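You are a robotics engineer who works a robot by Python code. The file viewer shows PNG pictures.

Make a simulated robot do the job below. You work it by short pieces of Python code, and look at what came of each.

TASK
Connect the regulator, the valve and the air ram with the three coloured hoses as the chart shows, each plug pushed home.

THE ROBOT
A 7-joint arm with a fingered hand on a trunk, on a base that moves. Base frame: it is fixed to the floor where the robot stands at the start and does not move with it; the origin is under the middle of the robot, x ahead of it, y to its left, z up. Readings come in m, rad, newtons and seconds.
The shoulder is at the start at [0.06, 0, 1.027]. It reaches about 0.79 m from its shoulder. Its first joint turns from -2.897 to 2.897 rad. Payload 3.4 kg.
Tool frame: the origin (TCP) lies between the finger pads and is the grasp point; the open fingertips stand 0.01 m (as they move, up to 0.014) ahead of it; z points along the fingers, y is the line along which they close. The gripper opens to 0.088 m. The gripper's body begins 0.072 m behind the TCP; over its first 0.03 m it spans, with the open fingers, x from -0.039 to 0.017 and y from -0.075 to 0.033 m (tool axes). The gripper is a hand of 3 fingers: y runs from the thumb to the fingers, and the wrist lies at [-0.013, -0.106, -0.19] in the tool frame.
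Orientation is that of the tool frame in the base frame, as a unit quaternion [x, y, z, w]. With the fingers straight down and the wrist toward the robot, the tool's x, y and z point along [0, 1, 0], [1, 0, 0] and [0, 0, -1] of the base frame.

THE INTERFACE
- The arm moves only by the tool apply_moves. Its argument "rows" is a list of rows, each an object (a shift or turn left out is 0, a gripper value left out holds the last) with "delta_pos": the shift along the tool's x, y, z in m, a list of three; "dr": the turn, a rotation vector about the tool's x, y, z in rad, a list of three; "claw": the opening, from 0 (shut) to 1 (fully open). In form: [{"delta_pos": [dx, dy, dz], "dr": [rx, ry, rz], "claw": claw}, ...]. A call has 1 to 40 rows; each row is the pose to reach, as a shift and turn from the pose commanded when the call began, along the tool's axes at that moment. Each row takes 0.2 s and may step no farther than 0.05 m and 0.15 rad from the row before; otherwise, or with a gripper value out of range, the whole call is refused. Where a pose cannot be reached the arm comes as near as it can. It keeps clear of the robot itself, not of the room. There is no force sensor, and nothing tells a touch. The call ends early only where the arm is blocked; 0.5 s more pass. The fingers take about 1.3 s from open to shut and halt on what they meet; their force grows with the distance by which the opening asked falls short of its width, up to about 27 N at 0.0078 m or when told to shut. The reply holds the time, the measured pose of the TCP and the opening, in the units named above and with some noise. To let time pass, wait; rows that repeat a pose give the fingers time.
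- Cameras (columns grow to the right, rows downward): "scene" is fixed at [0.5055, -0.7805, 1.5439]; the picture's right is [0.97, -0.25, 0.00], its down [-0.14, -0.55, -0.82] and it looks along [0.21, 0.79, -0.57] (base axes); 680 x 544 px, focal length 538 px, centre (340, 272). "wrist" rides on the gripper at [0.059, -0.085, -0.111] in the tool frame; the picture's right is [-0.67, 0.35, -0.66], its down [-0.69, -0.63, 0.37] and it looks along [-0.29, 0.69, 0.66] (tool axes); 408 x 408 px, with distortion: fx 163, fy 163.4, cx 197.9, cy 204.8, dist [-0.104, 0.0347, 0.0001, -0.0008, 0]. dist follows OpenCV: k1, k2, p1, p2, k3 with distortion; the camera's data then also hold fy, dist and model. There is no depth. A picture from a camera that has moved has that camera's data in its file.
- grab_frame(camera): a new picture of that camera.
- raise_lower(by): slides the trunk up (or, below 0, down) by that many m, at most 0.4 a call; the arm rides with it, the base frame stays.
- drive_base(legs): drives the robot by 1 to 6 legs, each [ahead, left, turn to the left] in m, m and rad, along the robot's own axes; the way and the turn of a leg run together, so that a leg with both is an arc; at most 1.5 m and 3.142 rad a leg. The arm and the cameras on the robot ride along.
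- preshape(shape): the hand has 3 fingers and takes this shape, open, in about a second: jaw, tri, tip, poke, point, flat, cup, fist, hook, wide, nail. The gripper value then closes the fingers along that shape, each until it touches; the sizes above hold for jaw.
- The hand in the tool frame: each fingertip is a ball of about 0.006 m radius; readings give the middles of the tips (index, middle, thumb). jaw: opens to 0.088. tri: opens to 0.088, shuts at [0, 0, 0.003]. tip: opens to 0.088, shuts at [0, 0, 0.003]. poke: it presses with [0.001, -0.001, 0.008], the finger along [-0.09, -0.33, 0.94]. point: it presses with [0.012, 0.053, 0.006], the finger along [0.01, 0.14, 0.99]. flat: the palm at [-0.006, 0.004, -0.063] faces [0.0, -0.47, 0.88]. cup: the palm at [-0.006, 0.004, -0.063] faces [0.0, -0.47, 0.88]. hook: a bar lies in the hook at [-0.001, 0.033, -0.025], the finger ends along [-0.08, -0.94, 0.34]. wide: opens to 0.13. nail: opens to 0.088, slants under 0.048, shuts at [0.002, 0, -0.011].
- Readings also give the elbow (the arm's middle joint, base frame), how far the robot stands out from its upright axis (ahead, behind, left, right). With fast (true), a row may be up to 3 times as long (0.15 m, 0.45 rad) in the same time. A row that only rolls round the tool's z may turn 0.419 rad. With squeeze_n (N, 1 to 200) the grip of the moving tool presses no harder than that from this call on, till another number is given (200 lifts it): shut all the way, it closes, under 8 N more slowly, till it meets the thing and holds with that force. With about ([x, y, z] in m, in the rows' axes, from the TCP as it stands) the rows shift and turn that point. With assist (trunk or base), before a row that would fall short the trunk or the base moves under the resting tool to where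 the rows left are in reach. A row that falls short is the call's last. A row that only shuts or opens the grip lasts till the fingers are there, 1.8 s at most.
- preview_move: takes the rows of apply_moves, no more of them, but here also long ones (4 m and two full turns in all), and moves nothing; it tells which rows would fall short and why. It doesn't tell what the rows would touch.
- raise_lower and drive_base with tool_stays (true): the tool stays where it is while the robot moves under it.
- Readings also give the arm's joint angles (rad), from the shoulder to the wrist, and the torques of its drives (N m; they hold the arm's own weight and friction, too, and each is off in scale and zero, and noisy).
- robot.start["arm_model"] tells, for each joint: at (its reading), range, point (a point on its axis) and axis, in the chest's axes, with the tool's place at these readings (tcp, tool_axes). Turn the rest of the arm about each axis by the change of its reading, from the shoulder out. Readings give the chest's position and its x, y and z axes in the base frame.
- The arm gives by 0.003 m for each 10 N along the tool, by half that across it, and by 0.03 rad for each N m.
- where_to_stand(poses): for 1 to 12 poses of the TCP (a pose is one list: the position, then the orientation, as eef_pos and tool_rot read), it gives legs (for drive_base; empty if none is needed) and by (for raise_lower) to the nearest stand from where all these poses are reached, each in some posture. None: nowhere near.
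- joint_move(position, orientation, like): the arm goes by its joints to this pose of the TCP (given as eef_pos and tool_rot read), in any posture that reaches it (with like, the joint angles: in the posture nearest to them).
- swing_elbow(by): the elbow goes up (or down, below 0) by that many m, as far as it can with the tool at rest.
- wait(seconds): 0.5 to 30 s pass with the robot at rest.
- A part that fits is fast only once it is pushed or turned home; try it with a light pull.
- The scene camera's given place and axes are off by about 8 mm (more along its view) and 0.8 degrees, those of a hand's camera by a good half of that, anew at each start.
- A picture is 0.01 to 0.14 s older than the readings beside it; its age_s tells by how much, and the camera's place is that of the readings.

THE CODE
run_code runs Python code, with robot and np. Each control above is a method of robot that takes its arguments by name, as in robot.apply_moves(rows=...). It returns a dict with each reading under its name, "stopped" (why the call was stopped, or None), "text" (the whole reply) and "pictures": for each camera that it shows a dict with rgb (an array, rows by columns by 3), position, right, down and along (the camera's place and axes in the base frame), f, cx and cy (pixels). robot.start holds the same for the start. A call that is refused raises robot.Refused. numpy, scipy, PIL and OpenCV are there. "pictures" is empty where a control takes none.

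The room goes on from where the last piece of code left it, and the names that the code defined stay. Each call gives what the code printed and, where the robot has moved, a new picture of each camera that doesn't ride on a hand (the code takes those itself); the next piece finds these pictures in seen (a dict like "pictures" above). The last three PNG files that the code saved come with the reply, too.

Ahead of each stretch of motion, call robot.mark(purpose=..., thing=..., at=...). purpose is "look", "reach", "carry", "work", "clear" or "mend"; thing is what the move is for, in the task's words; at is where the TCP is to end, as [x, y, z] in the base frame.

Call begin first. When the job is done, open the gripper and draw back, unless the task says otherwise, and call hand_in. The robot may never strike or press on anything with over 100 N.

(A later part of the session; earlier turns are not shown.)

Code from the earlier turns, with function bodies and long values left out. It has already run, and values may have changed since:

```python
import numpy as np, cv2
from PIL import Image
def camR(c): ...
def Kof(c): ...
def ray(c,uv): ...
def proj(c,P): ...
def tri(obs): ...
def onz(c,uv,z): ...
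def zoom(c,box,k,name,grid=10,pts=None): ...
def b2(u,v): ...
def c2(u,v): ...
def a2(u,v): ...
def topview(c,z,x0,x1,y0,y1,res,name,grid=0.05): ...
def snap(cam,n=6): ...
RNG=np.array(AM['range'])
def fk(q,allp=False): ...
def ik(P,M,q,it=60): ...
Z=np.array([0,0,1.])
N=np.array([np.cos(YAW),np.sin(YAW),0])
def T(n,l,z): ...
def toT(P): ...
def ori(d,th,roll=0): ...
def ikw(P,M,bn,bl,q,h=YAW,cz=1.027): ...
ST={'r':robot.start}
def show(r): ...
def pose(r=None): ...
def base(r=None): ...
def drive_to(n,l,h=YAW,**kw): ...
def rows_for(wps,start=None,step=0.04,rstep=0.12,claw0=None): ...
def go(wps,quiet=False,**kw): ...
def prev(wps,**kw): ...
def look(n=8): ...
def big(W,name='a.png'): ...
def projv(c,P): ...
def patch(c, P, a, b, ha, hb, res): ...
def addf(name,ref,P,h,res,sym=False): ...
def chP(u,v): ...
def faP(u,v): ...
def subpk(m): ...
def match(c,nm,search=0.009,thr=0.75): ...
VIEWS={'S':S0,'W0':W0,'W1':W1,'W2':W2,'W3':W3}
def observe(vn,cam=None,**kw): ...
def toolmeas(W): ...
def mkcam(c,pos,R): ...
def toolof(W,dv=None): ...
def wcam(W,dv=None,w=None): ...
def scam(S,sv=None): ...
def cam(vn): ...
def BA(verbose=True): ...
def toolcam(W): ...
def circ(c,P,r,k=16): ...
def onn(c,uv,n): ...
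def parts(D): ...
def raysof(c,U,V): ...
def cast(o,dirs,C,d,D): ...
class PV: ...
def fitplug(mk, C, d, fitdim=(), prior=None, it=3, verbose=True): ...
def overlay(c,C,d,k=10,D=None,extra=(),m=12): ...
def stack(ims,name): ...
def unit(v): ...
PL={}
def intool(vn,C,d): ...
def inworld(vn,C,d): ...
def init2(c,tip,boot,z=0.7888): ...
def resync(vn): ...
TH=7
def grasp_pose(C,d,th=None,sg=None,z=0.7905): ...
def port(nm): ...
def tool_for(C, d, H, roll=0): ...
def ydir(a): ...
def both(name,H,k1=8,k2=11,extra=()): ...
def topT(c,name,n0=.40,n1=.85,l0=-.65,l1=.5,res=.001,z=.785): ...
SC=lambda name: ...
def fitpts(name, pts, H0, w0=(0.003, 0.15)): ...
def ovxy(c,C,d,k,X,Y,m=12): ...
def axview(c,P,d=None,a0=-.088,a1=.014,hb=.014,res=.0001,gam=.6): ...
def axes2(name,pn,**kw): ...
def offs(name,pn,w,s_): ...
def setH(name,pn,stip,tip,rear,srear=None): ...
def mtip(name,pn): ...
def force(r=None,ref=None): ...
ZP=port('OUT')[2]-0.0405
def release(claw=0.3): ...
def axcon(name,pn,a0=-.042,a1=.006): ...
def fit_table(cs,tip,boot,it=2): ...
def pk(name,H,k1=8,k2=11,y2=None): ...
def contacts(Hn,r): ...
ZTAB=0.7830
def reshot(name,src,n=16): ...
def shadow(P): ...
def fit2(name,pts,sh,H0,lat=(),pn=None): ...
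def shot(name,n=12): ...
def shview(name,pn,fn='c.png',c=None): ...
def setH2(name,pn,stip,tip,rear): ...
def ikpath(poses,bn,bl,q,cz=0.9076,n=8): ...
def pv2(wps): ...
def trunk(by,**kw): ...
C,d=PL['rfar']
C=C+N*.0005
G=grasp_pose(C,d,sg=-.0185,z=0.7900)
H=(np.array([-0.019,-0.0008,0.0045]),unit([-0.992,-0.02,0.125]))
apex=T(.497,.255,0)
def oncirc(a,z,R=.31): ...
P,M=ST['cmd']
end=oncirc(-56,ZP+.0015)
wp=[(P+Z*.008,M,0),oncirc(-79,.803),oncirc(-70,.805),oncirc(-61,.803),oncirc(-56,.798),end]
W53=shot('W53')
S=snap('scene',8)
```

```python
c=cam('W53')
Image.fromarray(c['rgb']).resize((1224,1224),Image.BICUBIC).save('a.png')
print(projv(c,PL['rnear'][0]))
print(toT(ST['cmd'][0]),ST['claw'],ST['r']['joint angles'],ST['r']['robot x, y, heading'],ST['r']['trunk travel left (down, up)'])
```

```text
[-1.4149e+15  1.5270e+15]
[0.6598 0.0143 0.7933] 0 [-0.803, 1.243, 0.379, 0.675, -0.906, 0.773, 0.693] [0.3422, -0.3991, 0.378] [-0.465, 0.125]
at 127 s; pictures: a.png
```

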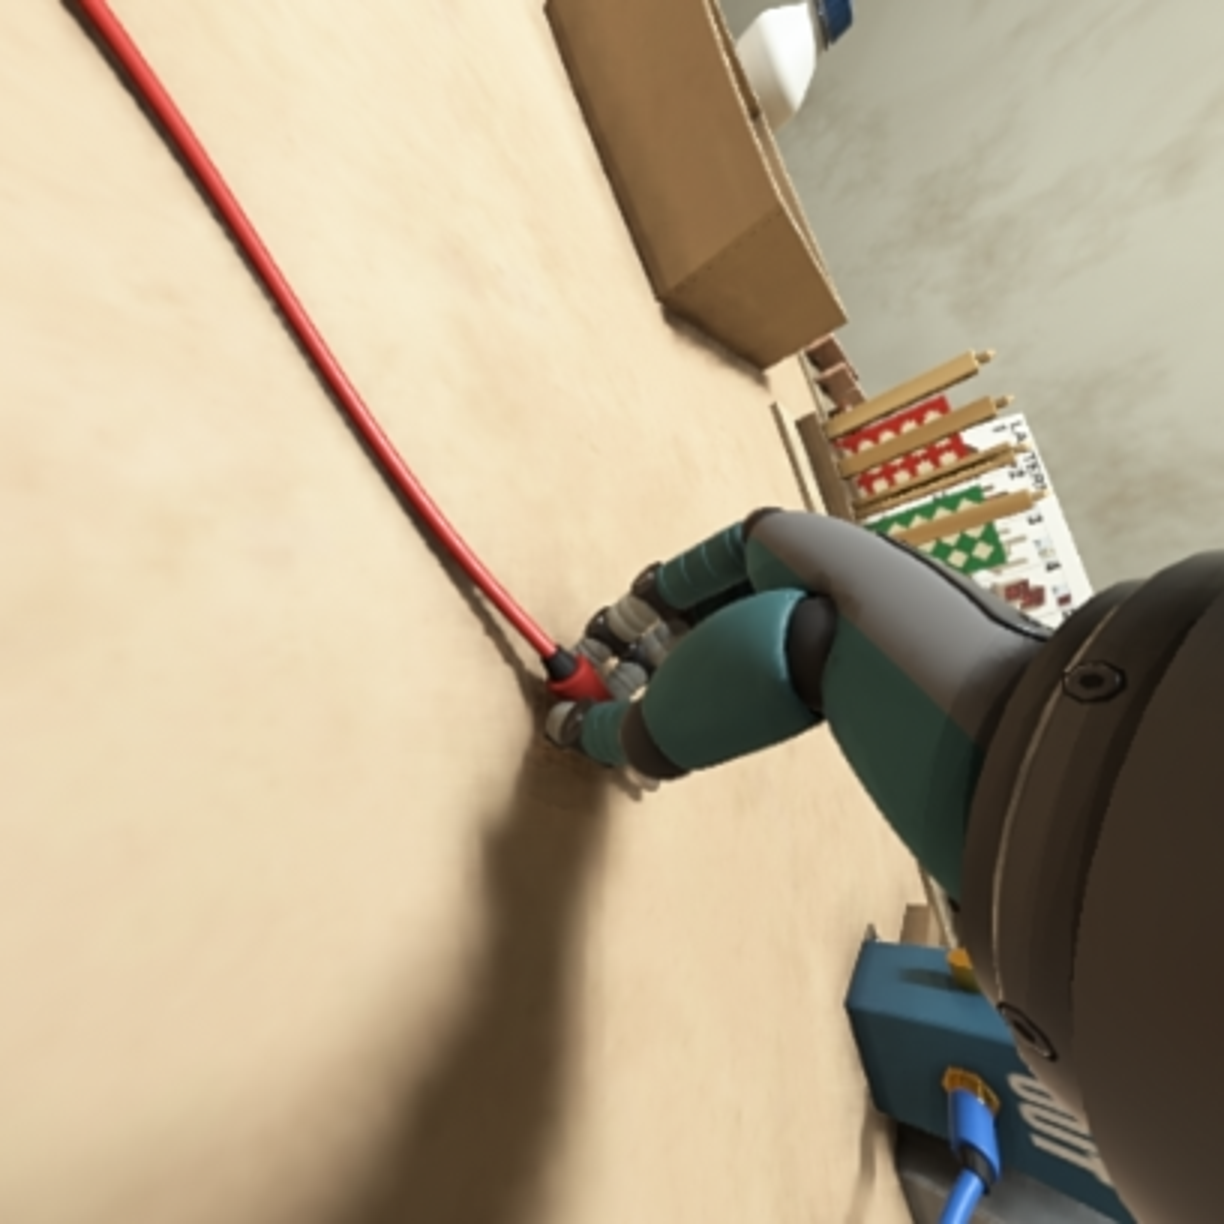

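```python
P,M=ST['cmd']
C,d=PL['rnear'];G=grasp_pose(C,d,sg=-.0185,z=.7900)
print(toT(G[0]))
Pd=P-Z*.002
wps=[(Pd,M,0.0),(Pd,M,.29),(Pd+Z*.025,M,.29),((Pd+G[0])/2+Z*.06,ori(ydir(-73),TH),.29),(G[0]+Z*.045,G[1],.29)]
pv2(wps)
q=np.array(ST['r']['joint angles'])
for o in ikpath([w[:2] for w in wps[2:]]+[G],.176,-.496,q,cz=ST['r']['chest position'][2]):print(o)
```

```text
[ 0.4711 -0.037   0.79  ]
7 every row is in reach

(array([-0.82,  1.24,  0.41,  0.61, -0.88,  0.84,  0.63]), np.float64(0.0001), array([ 0.4 , -0.3 ,  1.05]))
(array([-0.97,  0.87,  0.26,  1.14, -0.94,  0.96,  1.26]), np.float64(0.0), array([ 0.35, -0.31,  1.14]))
(array([-1.16,  0.77,  0.21,  1.35, -0.9 ,  1.16,  1.72]), np.float64(0.0), array([ 0.31, -0.3 ,  1.15]))
(array([-1.18,  0.86,  0.18,  1.36, -0.93,  1.08,  1.79]), np.float64(0.0), array([ 0.31, -0.29,  1.14]))
at 127 s; pictures: scene
```

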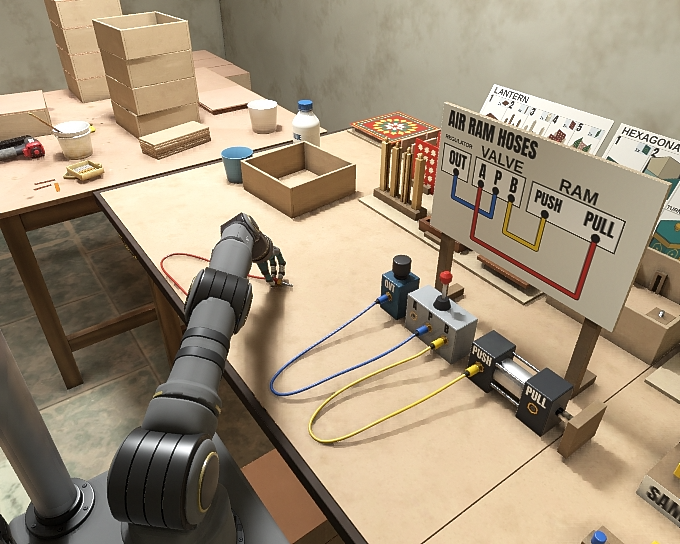

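```python
robot.mark(purpose='clear',thing='red hose plug',at=[float(v) for v in Pd+Z*.02])
go([(Pd,M,0.0),(Pd,M,.29),(Pd+Z*.02,M,.29)],quiet=True)
robot.mark(purpose='reach',thing='other red hose plug',at=[float(v) for v in G[0]])
go([((Pd+G[0])/2+Z*.055,ori(ydir(-73),TH),.29),(G[0]+Z*.045,G[1],.29)])
W=shot('W54')
Image.fromarray(W['rgb']).resize((1224,1224),Image.BICUBIC).save('a.png')
stack([overlay(cam('W54'),C,d,8)],'b.png')
topT(SC('W54'),'c.png',n0=.40,n1=.90,l0=-.70,l1=.35,res=.001)
```

```text
t 131.3 stop None TCP(T) [ 0.4704 -0.0393  0.8339] gap 0.0274 q [-1.14  0.76  0.23  1.38 -0.92  1.14  1.74] base [0.3422, -0.3991, 0.378]
  err(T) mm [-0.7178 -2.2574 -1.1   ] rot [ 0.0007 -0.0038  0.0017] rows 6
W54 4 ['bl', 'br', 'yl', 'rl']
 off mm [-0.6054 -2.0605 -1.2639] rot [ 0.0013 -0.0018  0.0017] tips [[0.0055, 0.0184, 0.0036], [-0.0093, 0.0192, 0.0027], [-0.0014, -0.0206, 0.0024]] tq [-0.1, -10.3, 0.89, -4.36, -0.38, 0.15, -0.01]
at 131 s; pictures: scene, a.png, b.png, c.png
```

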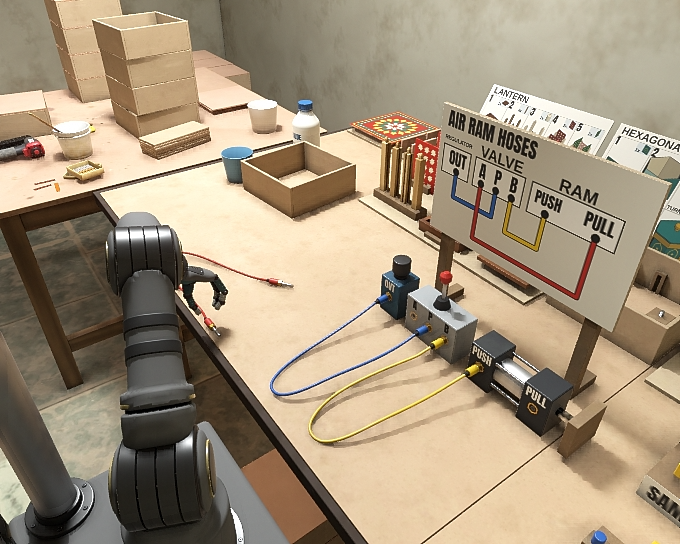

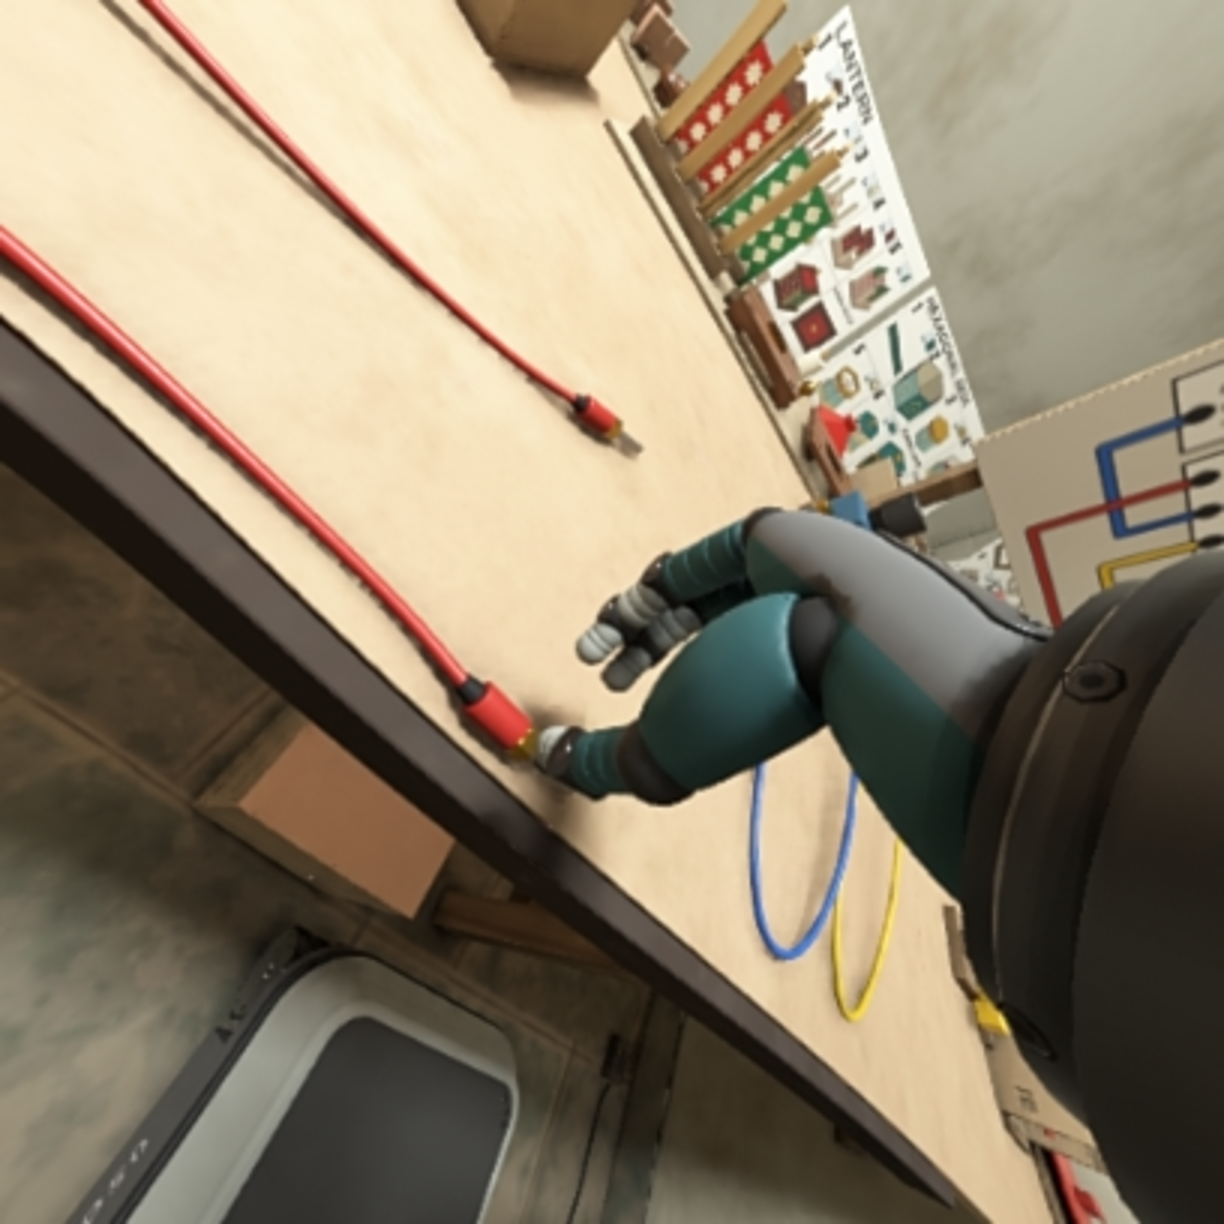

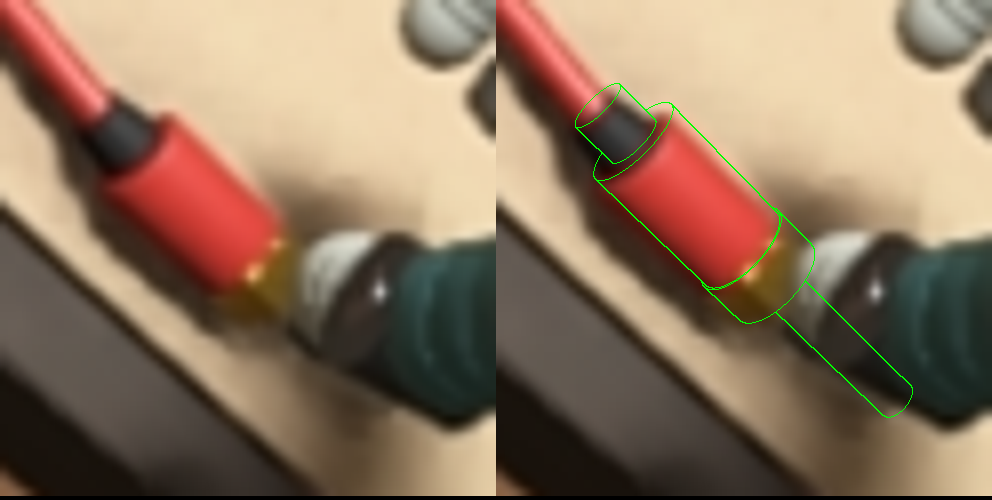

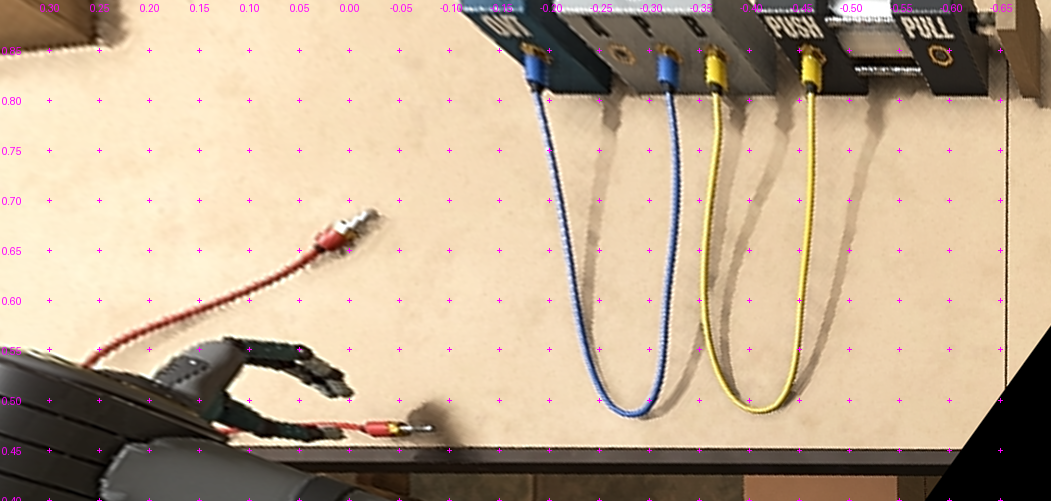

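```python
a=topT(cam('W54'),None,n0=.41,n1=.51,l0=-.12,l1=.08,res=.0002,z=ZTAB)
b=topT(SC('W54'),None,n0=.41,n1=.51,l0=-.12,l1=.08,res=.0002,z=ZTAB)
stack([a,b],'a.png')
print(toT(cam('W54')['position']),toT(SC('W54')['position']),ZTAB)
C2=C+d*.001
stack([overlay(cam('W54'),C2,d,8),overlay(SC('W54'),C2,d,11)],'b.png')
```

```text
[0.3828 0.0328 0.937 ] [ 0.1793 -0.9129  1.5435] 0.783
at 131 s; pictures: a.png, b.png
```

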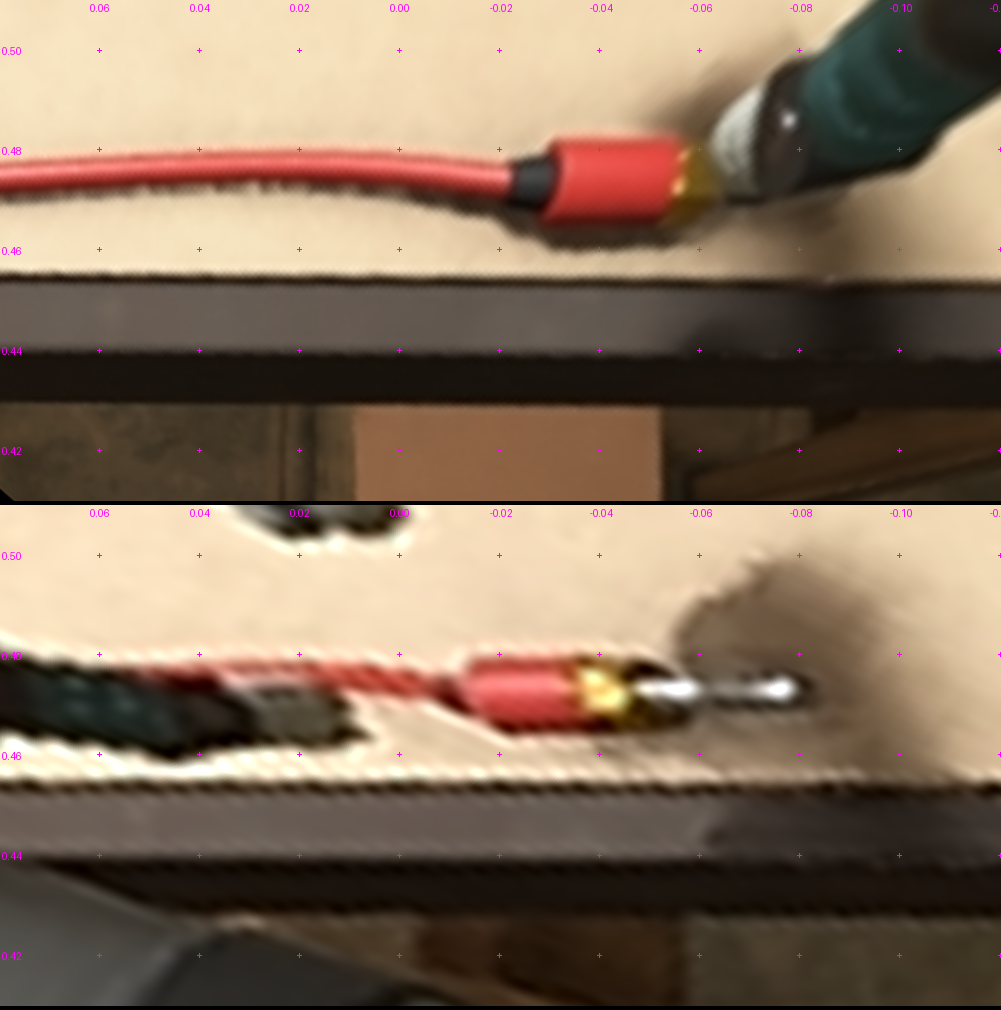

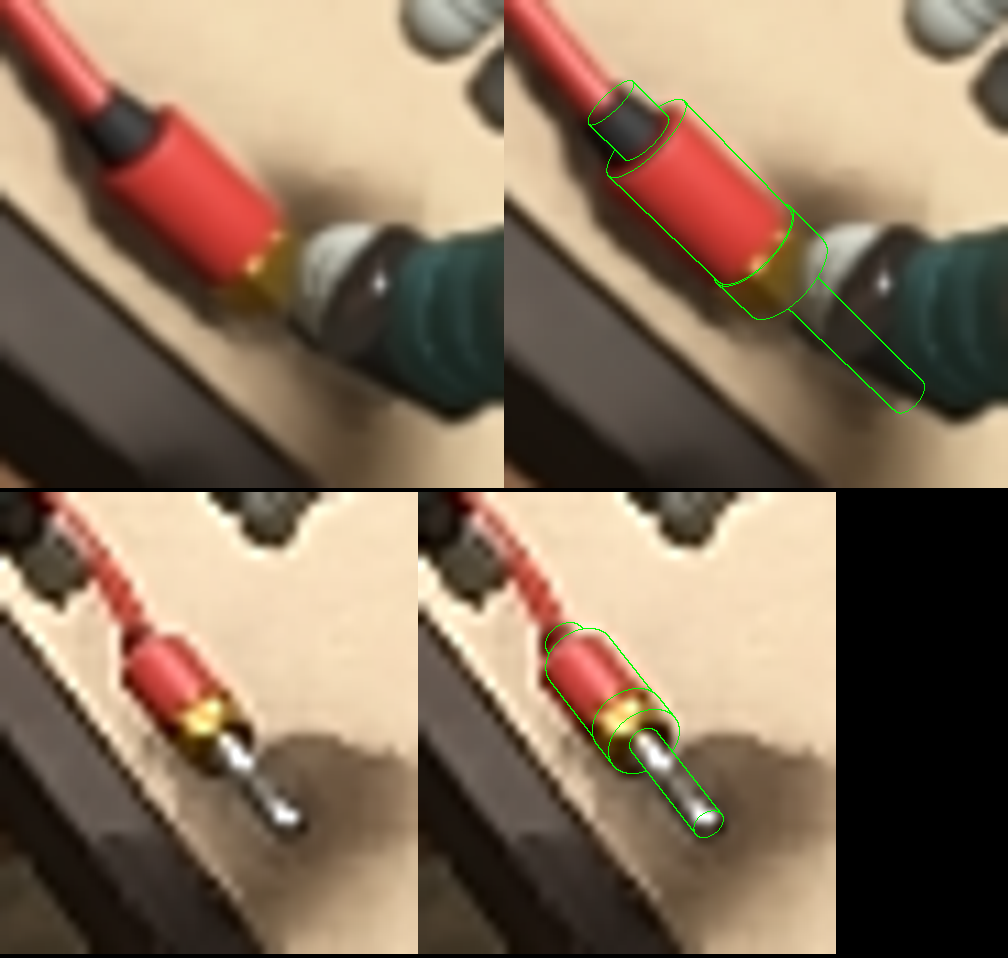

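```python
C3=C2-N*.0003;PL['rnear']=(C3,d)
G=grasp_pose(C3,d,sg=-.0185,z=.7900)
resync('W54')
robot.mark(purpose='reach',thing='red hose plug',at=[float(v) for v in G[0]])
go([(G[0]+Z*.02,G[1],.27),(G[0]+Z*.007,G[1],.27),(G[0],G[1],.27),(G[0],G[1],.27),(G[0],G[1],0.0)],squeeze_n=16)
W=shot('W55')
H=(np.array([-0.0185,-0.001,0.0045]),unit([-0.987,-0.025,0.16]))
both('W55',H)
Image.fromarray(W['rgb']).resize((1224,1224),Image.BICUBIC).save('a.png')
```

```text
t 133.5 stop None TCP(T) [ 0.47   -0.0384  0.7911] gap 0.0132 q [-1.16  0.85  0.2   1.38 -0.95  1.09  1.8 ] base [0.3422, -0.3991, 0.378]
  err(T) mm [-0.8094 -0.3524  1.1   ] rot [-0.001  -0.0049  0.0018] rows 5
 still moving 58
W55 4 ['bl', 'yl', 'rl', 'lOUT']
 off mm [-0.7218 -0.0634  0.8501] rot [-0.0004 -0.0021  0.0029] tips [[0.0051, 0.0099, 0.0044], [-0.009, 0.0129, 0.0032], [-0.0002, -0.0145, 0.0035]] tq [-0.53, -9.65, 1.1, -3.16, 0.1, -0.04, 0.02]
at 134 s; pictures: scene, b.png, a.png
```

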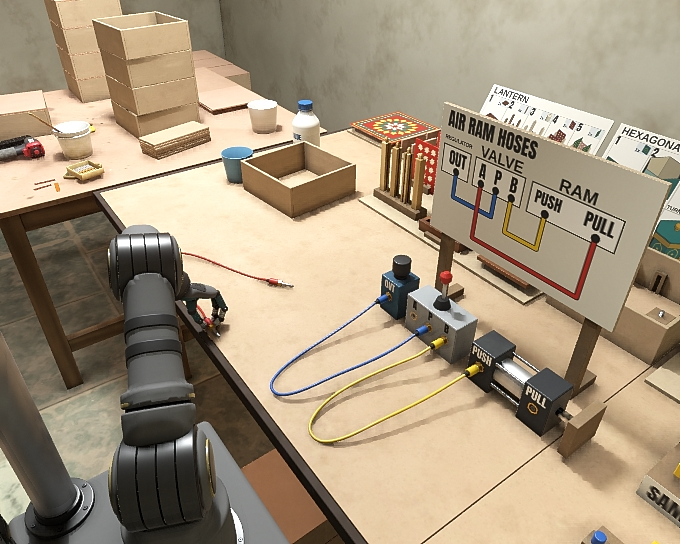

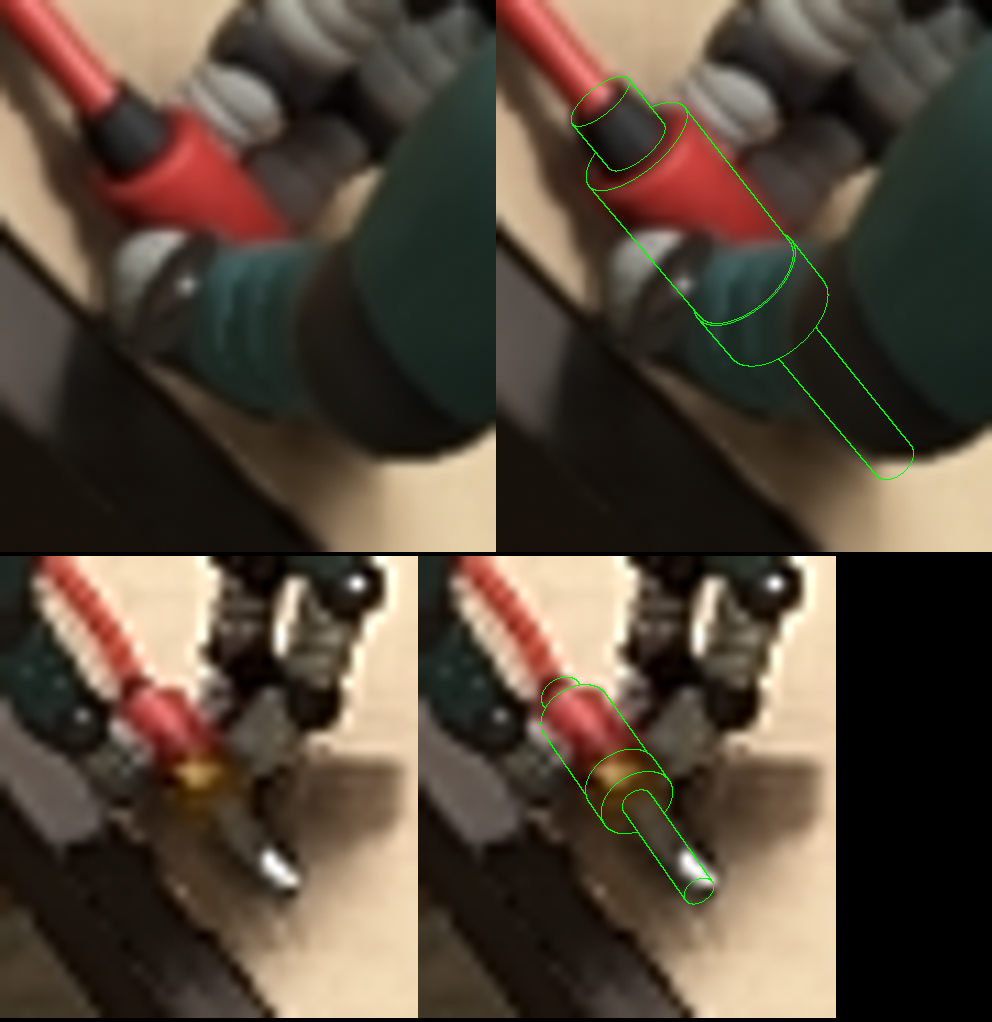

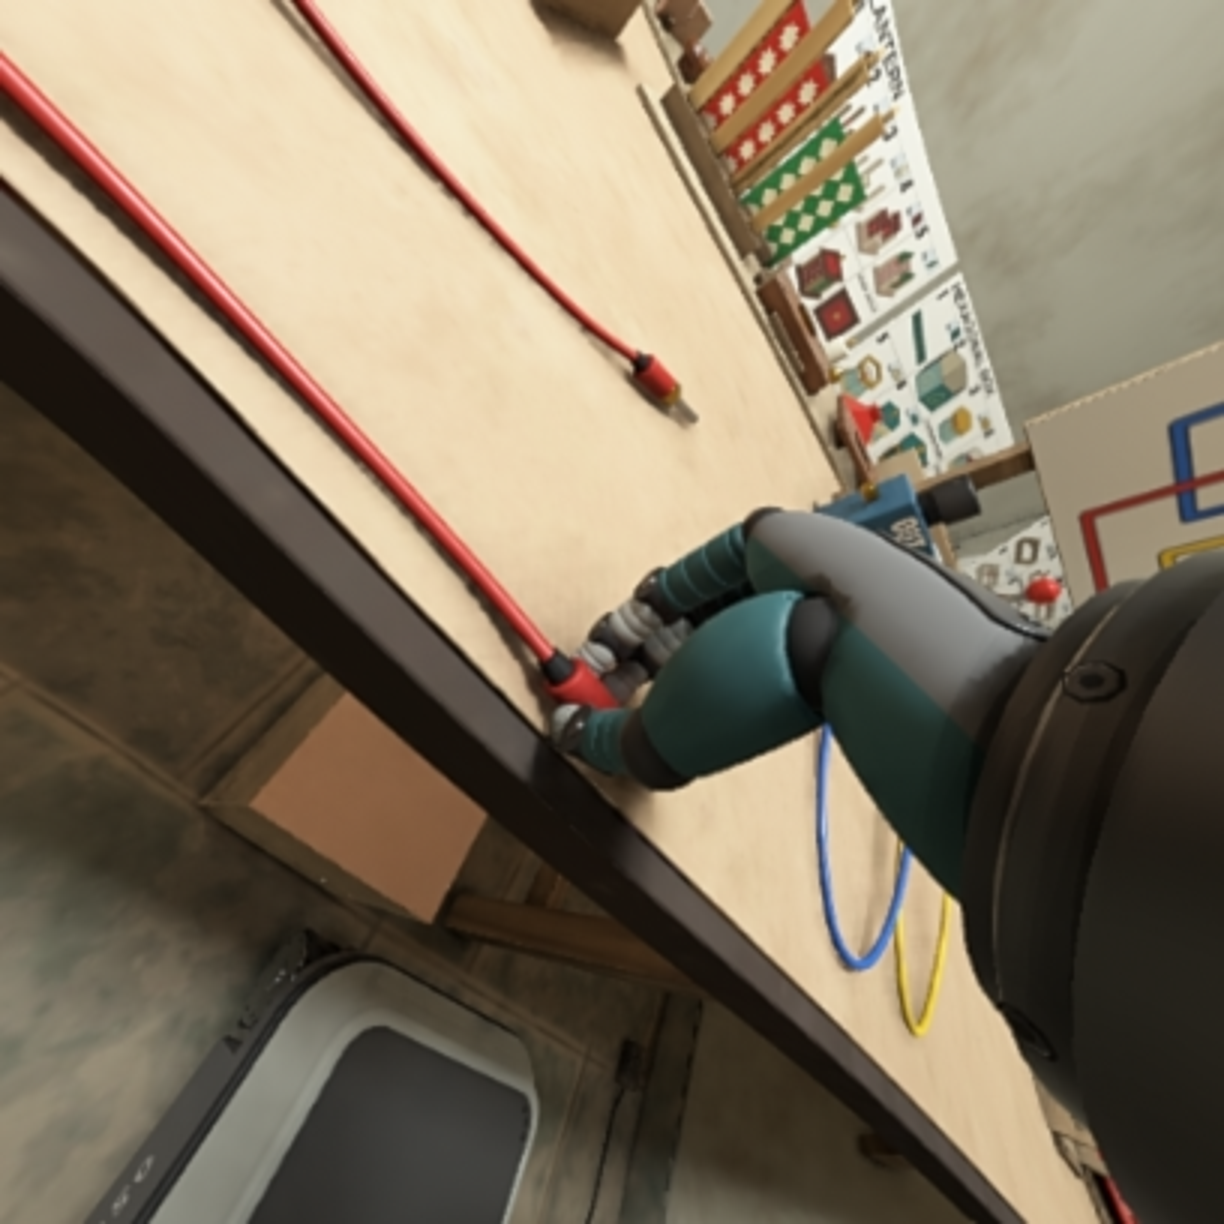

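```python
H=(np.array([-0.0185,-0.001,0.0045]),unit([-0.987,-0.025,0.16]))
q=np.array(ST['r']['joint angles']);print(RNG.round(2).tolist())
for cz in (0.992,0.95,0.9076):
  for bl in (-.496,-.54,-.58):
    for RO in (-30,-42):
        ps=[tool_for(T(.56,-.22,.90),ydir(-62),H,-5),tool_for(T(.65,-.42,.91),ydir(-35),H,-20),tool_for(port('PULL')-N*.043,N,H,RO),tool_for(port('PULL')+N*.005,N,H,RO)]
        o=ikpath(ps,.176,bl,q,cz=cz)
        print(cz,bl,RO,o[-2][0],o[-2][1],o[-1][0],o[-1][1],o[-1][2])
for k in ('W49','W50','W51','W52'):
    if k in VIEWS: 
        r=VIEWS[k]['r'];print(k,toT(np.array(r['eef_pos'])),r['joint angles'],r['robot x, y, heading'],r['chest position'])
```

```text
[[-2.86, 2.86], [-1.47, 2.06], [-2.57, 2.57], [0.03, 2.57], [-2.86, 2.86], [-2.01, 2.01], [-3.0, 3.0]]
0.992 -0.496 -30 [ 0.32  0.79  0.16  1.23  0.04  1.04 -1.91] 0.0 [ 0.26  1.04  0.15  0.8   0.02  1.22 -1.88] 0.0 [ 0.47 -0.55  1.1 ]
0.992 -0.496 -42 [ 0.19  0.76  0.1   1.29 -0.16  0.97 -1.73] 0.0 [ 0.17  0.99  0.11  0.89 -0.17  1.14 -1.75] 0.0 [ 0.47 -0.53  1.11]
0.992 -0.54 -30 [ 0.37  0.78  0.37  1.29 -0.13  1.01 -1.73] 0.0 [ 0.28  1.01  0.35  0.88 -0.17  1.18 -1.73] 0.0 [ 0.47 -0.59  1.1 ]
0.992 -0.54 -42 [ 0.23  0.77  0.29  1.32 -0.33  0.99 -1.55] 0.0 [ 0.17  0.99  0.29  0.93 -0.35  1.15 -1.59] 0.0 [ 0.47 -0.57  1.11]
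0.992 -0.58 -30 [ 0.38  0.8   0.51  1.31 -0.27  1.   -1.57] 0.0 [ 0.27  1.01  0.49  0.92 -0.3   1.17 -1.6 ] 0.0 [ 0.47 -0.63  1.1 ]
0.992 -0.58 -42 [ 0.24  0.79  0.43  1.32 -0.46  1.02 -1.4 ] 0.0 [ 0.16  1.01  0.41  0.93 -0.47  1.17 -1.47] 0.0 [ 0.47 -0.6   1.1 ]
0.95 -0.496 -30 [ 0.21  0.73 -0.01  1.19  0.17  1.15 -1.96] 0.0 [ 0.2   1.   -0.    0.72  0.15  1.34 -1.91] 0.0 [ 0.47 -0.54  1.06]
0.95 -0.496 -42 [ 0.1   0.7  -0.04  1.25 -0.04  1.07 -1.81] 0.0 [ 0.1   0.95 -0.03  0.83 -0.04  1.24 -1.8 ] 0.0 [ 0.47 -0.52  1.07]
0.95 -0.54 -30 [ 0.27  0.7   0.21  1.24  0.    1.11 -1.79] 0.0 [ 0.21  0.96  0.2   0.81 -0.03  1.28 -1.77] 0.0 [ 0.47 -0.58  1.07]
0.95 -0.54 -42 [ 0.15  0.69  0.17  1.28 -0.21  1.07 -1.63] 0.0 [ 0.11  0.93  0.16  0.87 -0.22  1.24 -1.65] 0.0 [ 0.47 -0.56  1.08]
0.95 -0.58 -30 [ 0.3   0.71  0.39  1.27 -0.14  1.09 -1.64] 0.0 [ 0.21  0.95  0.37  0.85 -0.18  1.26 -1.64] 0.0 [ 0.46 -0.62  1.08]
0.95 -0.58 -42 [ 0.17  0.71  0.33  1.28 -0.34  1.1  -1.48] 0.0 [ 0.11  0.95  0.32  0.87 -0.36  1.26 -1.53] 0.0 [ 0.47 -0.59  1.08]
0.9076 -0.496 -30 [ 0.16  0.7  -0.1   1.11  0.23  1.27 -1.97] 0.0 [ 0.17  1.01 -0.08  0.56  0.22  1.48 -1.91] 0.0001 [ 0.47 -0.54  1.02]
0.9076 -0.496 -42 [ 0.05  0.66 -0.12  1.18  0.01  1.18 -1.84] 0.0 [ 0.08  0.94 -0.1   0.71  0.02  1.37 -1.83] 0.0 [ 0.47 -0.52  1.03]
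0.9076 -0.54 -30 [ 0.2   0.66  0.11  1.17  0.08  1.22 -1.82] 0.0 [ 0.16  0.95  0.11  0.69  0.05  1.41 -1.79] 0.0 [ 0.47 -0.57  1.03]
0.9076 -0.54 -42 [ 0.1   0.64  0.09  1.21 -0.14  1.18 -1.67] 0.0 [ 0.07  0.91  0.09  0.76 -0.15  1.36 -1.69] 0.0 [ 0.46 -0.55  1.04]
0.9076 -0.58 -30 [ 0.24  0.66  0.3   1.19 -0.06  1.2  -1.67] 0.0 [ 0.16  0.93  0.28  0.73 -0.1   1.38 -1.67] 0.0 [ 0.46 -0.61  1.04]
0.9076 -0.58 -42 [ 0.12  0.66  0.26  1.21 -0.27  1.2  -1.53] 0.0 [ 0.06  0.92  0.25  0.76 -0.29  1.37 -1.57] 0.0 [ 0.46 -0.59  1.04]
W49 [ 0.781  -0.4965  0.8274] [0.19, 1.023, 0.517, 0.935, -0.48, 1.218, -1.513] [0.3421, -0.3992, 0.378] [0.3442, -0.3998, 0.9924]
W50 [ 0.782  -0.4887  0.8312] [0.183, 1.018, 0.52, 0.93, -0.478, 1.222, -1.51] [0.3422, -0.3989, 0.378] [0.3433, -0.3996, 0.992]
W51 [ 0.5159 -0.0322  0.8429] [-1.084, 0.794, 0.19, 1.29, -0.902, 1.084, 1.576] [0.3422, -0.3991, 0.378] [0.342, -0.3983, 0.992]
W52 [ 0.5141 -0.036   0.791 ] [-1.084, 0.88, 0.188, 1.319, -0.974, 1.014, 1.681] [0.3422, -0.3991, 0.378] [0.342, -0.399, 0.9915]
at 134 s; pictures: none, as the robot has not moved
```

```python
resync('W55')
P0,M0=ST['cmd']
RO=-42
w1=(P0+Z*.012+N*.002,M0)
w2=tool_for(T(.497,-.105,.845),ydir(-80),H,0)
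w3=tool_for(T(.555,-.23,.895),ydir(-66),H,-4)
w4=tool_for(T(.63,-.39,.91),ydir(-52),H,-12)
w5=tool_for(T(.69,-.53,.895),ydir(-28),H,-26)
w6=tool_for(T(.735,-.598,.852),ydir(-6),H,-39)
w7=tool_for(port('PULL')-N*.045,N,H,RO)
pv2([w1,w2,w3,w4]);pv2([w1,w2,w3,w4,w5,w6,w7])
robot.mark(purpose='carry',thing='red hose plug to PULL',at=[float(v) for v in w7[0]])
go([w1,w2,w3,w4],step=.03)
W=shot('W56')
both('W56',H)
topT(SC('W56'),'c.png',n0=.40,n1=.90,l0=-.70,l1=.35,res=.001)
Image.fromarray(W['rgb']).resize((1020,1020),Image.BICUBIC).save('a.png')
```

```text
6 every row is in reach

11 every row is in reach

t 137.7 stop None TCP(T) [ 0.618  -0.3754  0.9116] gap 0.0114 q [-0.22  0.07  0.05  2.05  0.1   0.58 -0.54] base [0.3422, -0.3991, 0.378]
  err(T) mm [-0.9746 -0.9204  0.2603] rot [-0.0005  0.0001 -0.0039] rows 15
W56 5 ['rl', 'lOUT', 'PULL', 'lPUSH', 'lPULL']
 off mm [-1.0837 -1.8646 -0.5557] rot [-0.0004 -0.0001 -0.0032] tips [[0.0081, 0.0086, 0.0026], [-0.0095, 0.0106, 0.0015], [0.0007, -0.0122, 0.0022]] tq [0.29, -5.9, -0.02, -4.34, 0.17, -0.34, -0.03]
at 138 s; pictures: scene, b.png, c.png, a.png
```

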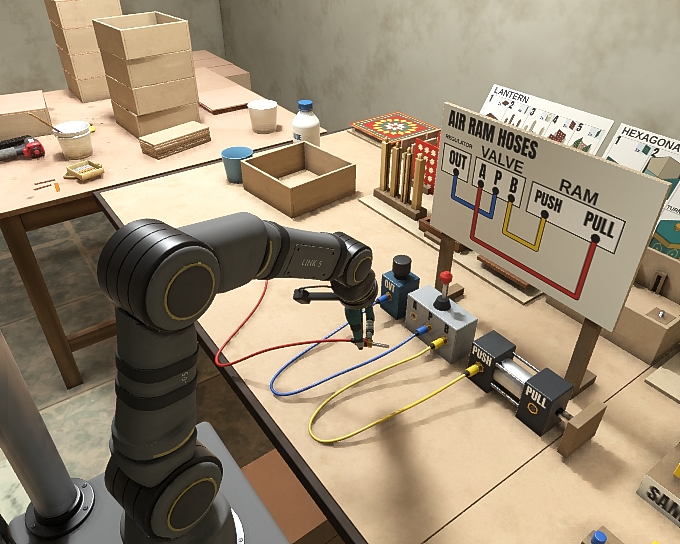

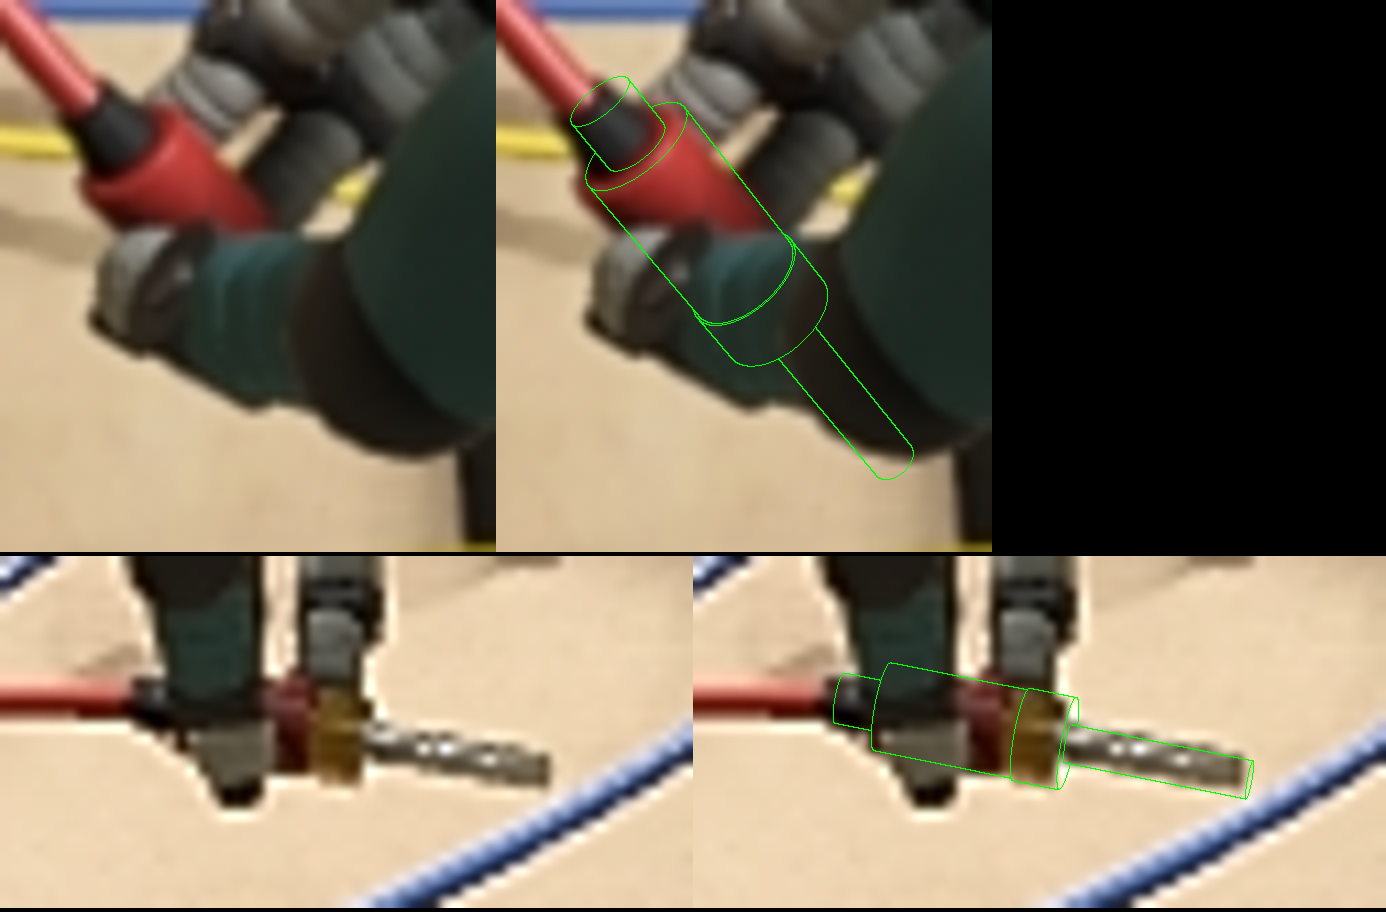

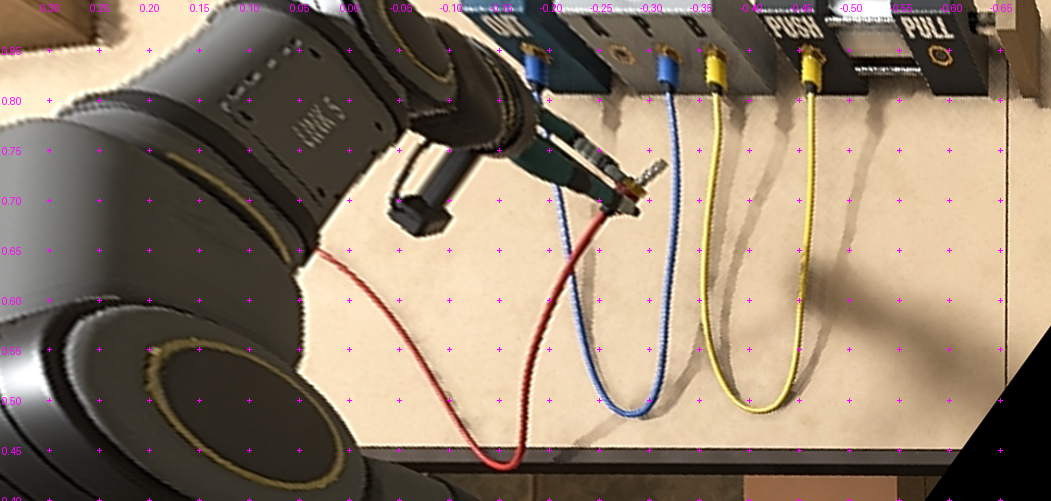

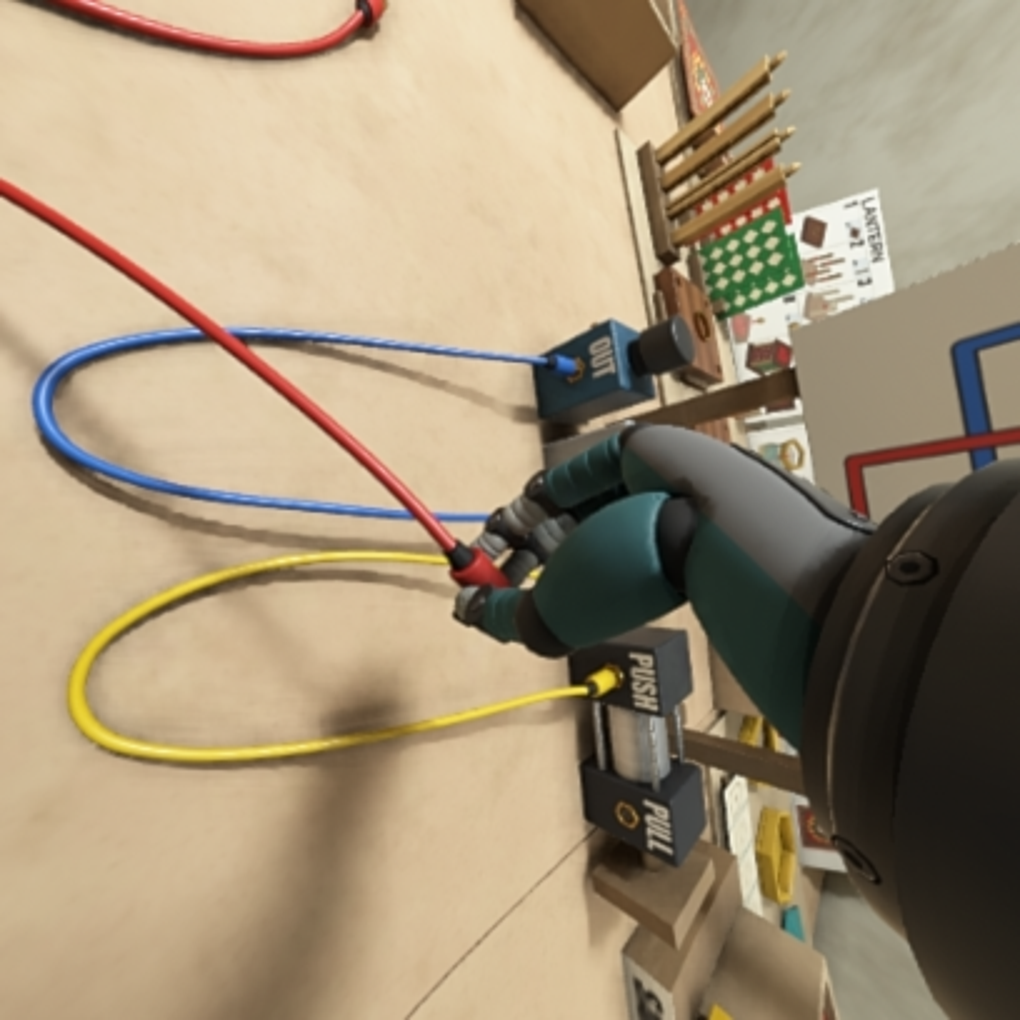

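```python
resync('W56')
w5=tool_for(T(.705,-.425,.955),ydir(-55),H,-16)
w6=tool_for(T(.735,-.50,.975),ydir(-50),H,-22)
w6b=tool_for(T(.735,-.57,.965),ydir(-38),H,-28)
pv2([w5,w6,w6b,w7])
go([w5,w6,w6b],step=.03)
W=shot('W57')
both('W57',H)
topT(SC('W57'),'c.png',n0=.40,n1=.90,l0=-.70,l1=.35,res=.001)
Image.fromarray(W['rgb']).resize((1020,1020),Image.BICUBIC).save('a.png')
```

```text
6 every row is in reach

t 140.3 stop None TCP(T) [ 0.7204 -0.5577  0.967 ] gap 0.0111 q [ 0.12  0.53 -0.01  1.2   0.09  1.23 -1.15] base [0.3422, -0.3991, 0.378]
  err(T) mm [-0.3253 -0.3541  0.9389] rot [ 0.      0.0053 -0.0035] rows 10
W57 6 ['rl', 'A', 'lOUT', 'lA', 'lP', 'lB']
 off mm [-0.436   0.7087  0.0931] rot [-0.0013  0.007  -0.0034] tips [[0.0069, 0.0104, 0.0025], [-0.0095, 0.0099, 0.0022], [0.0007, -0.0122, 0.0022]] tq [0.21, -9.7, 0.04, -5.01, -0.01, -0.05, -0.02]
at 140 s; pictures: scene, b.png, c.png, a.png
```

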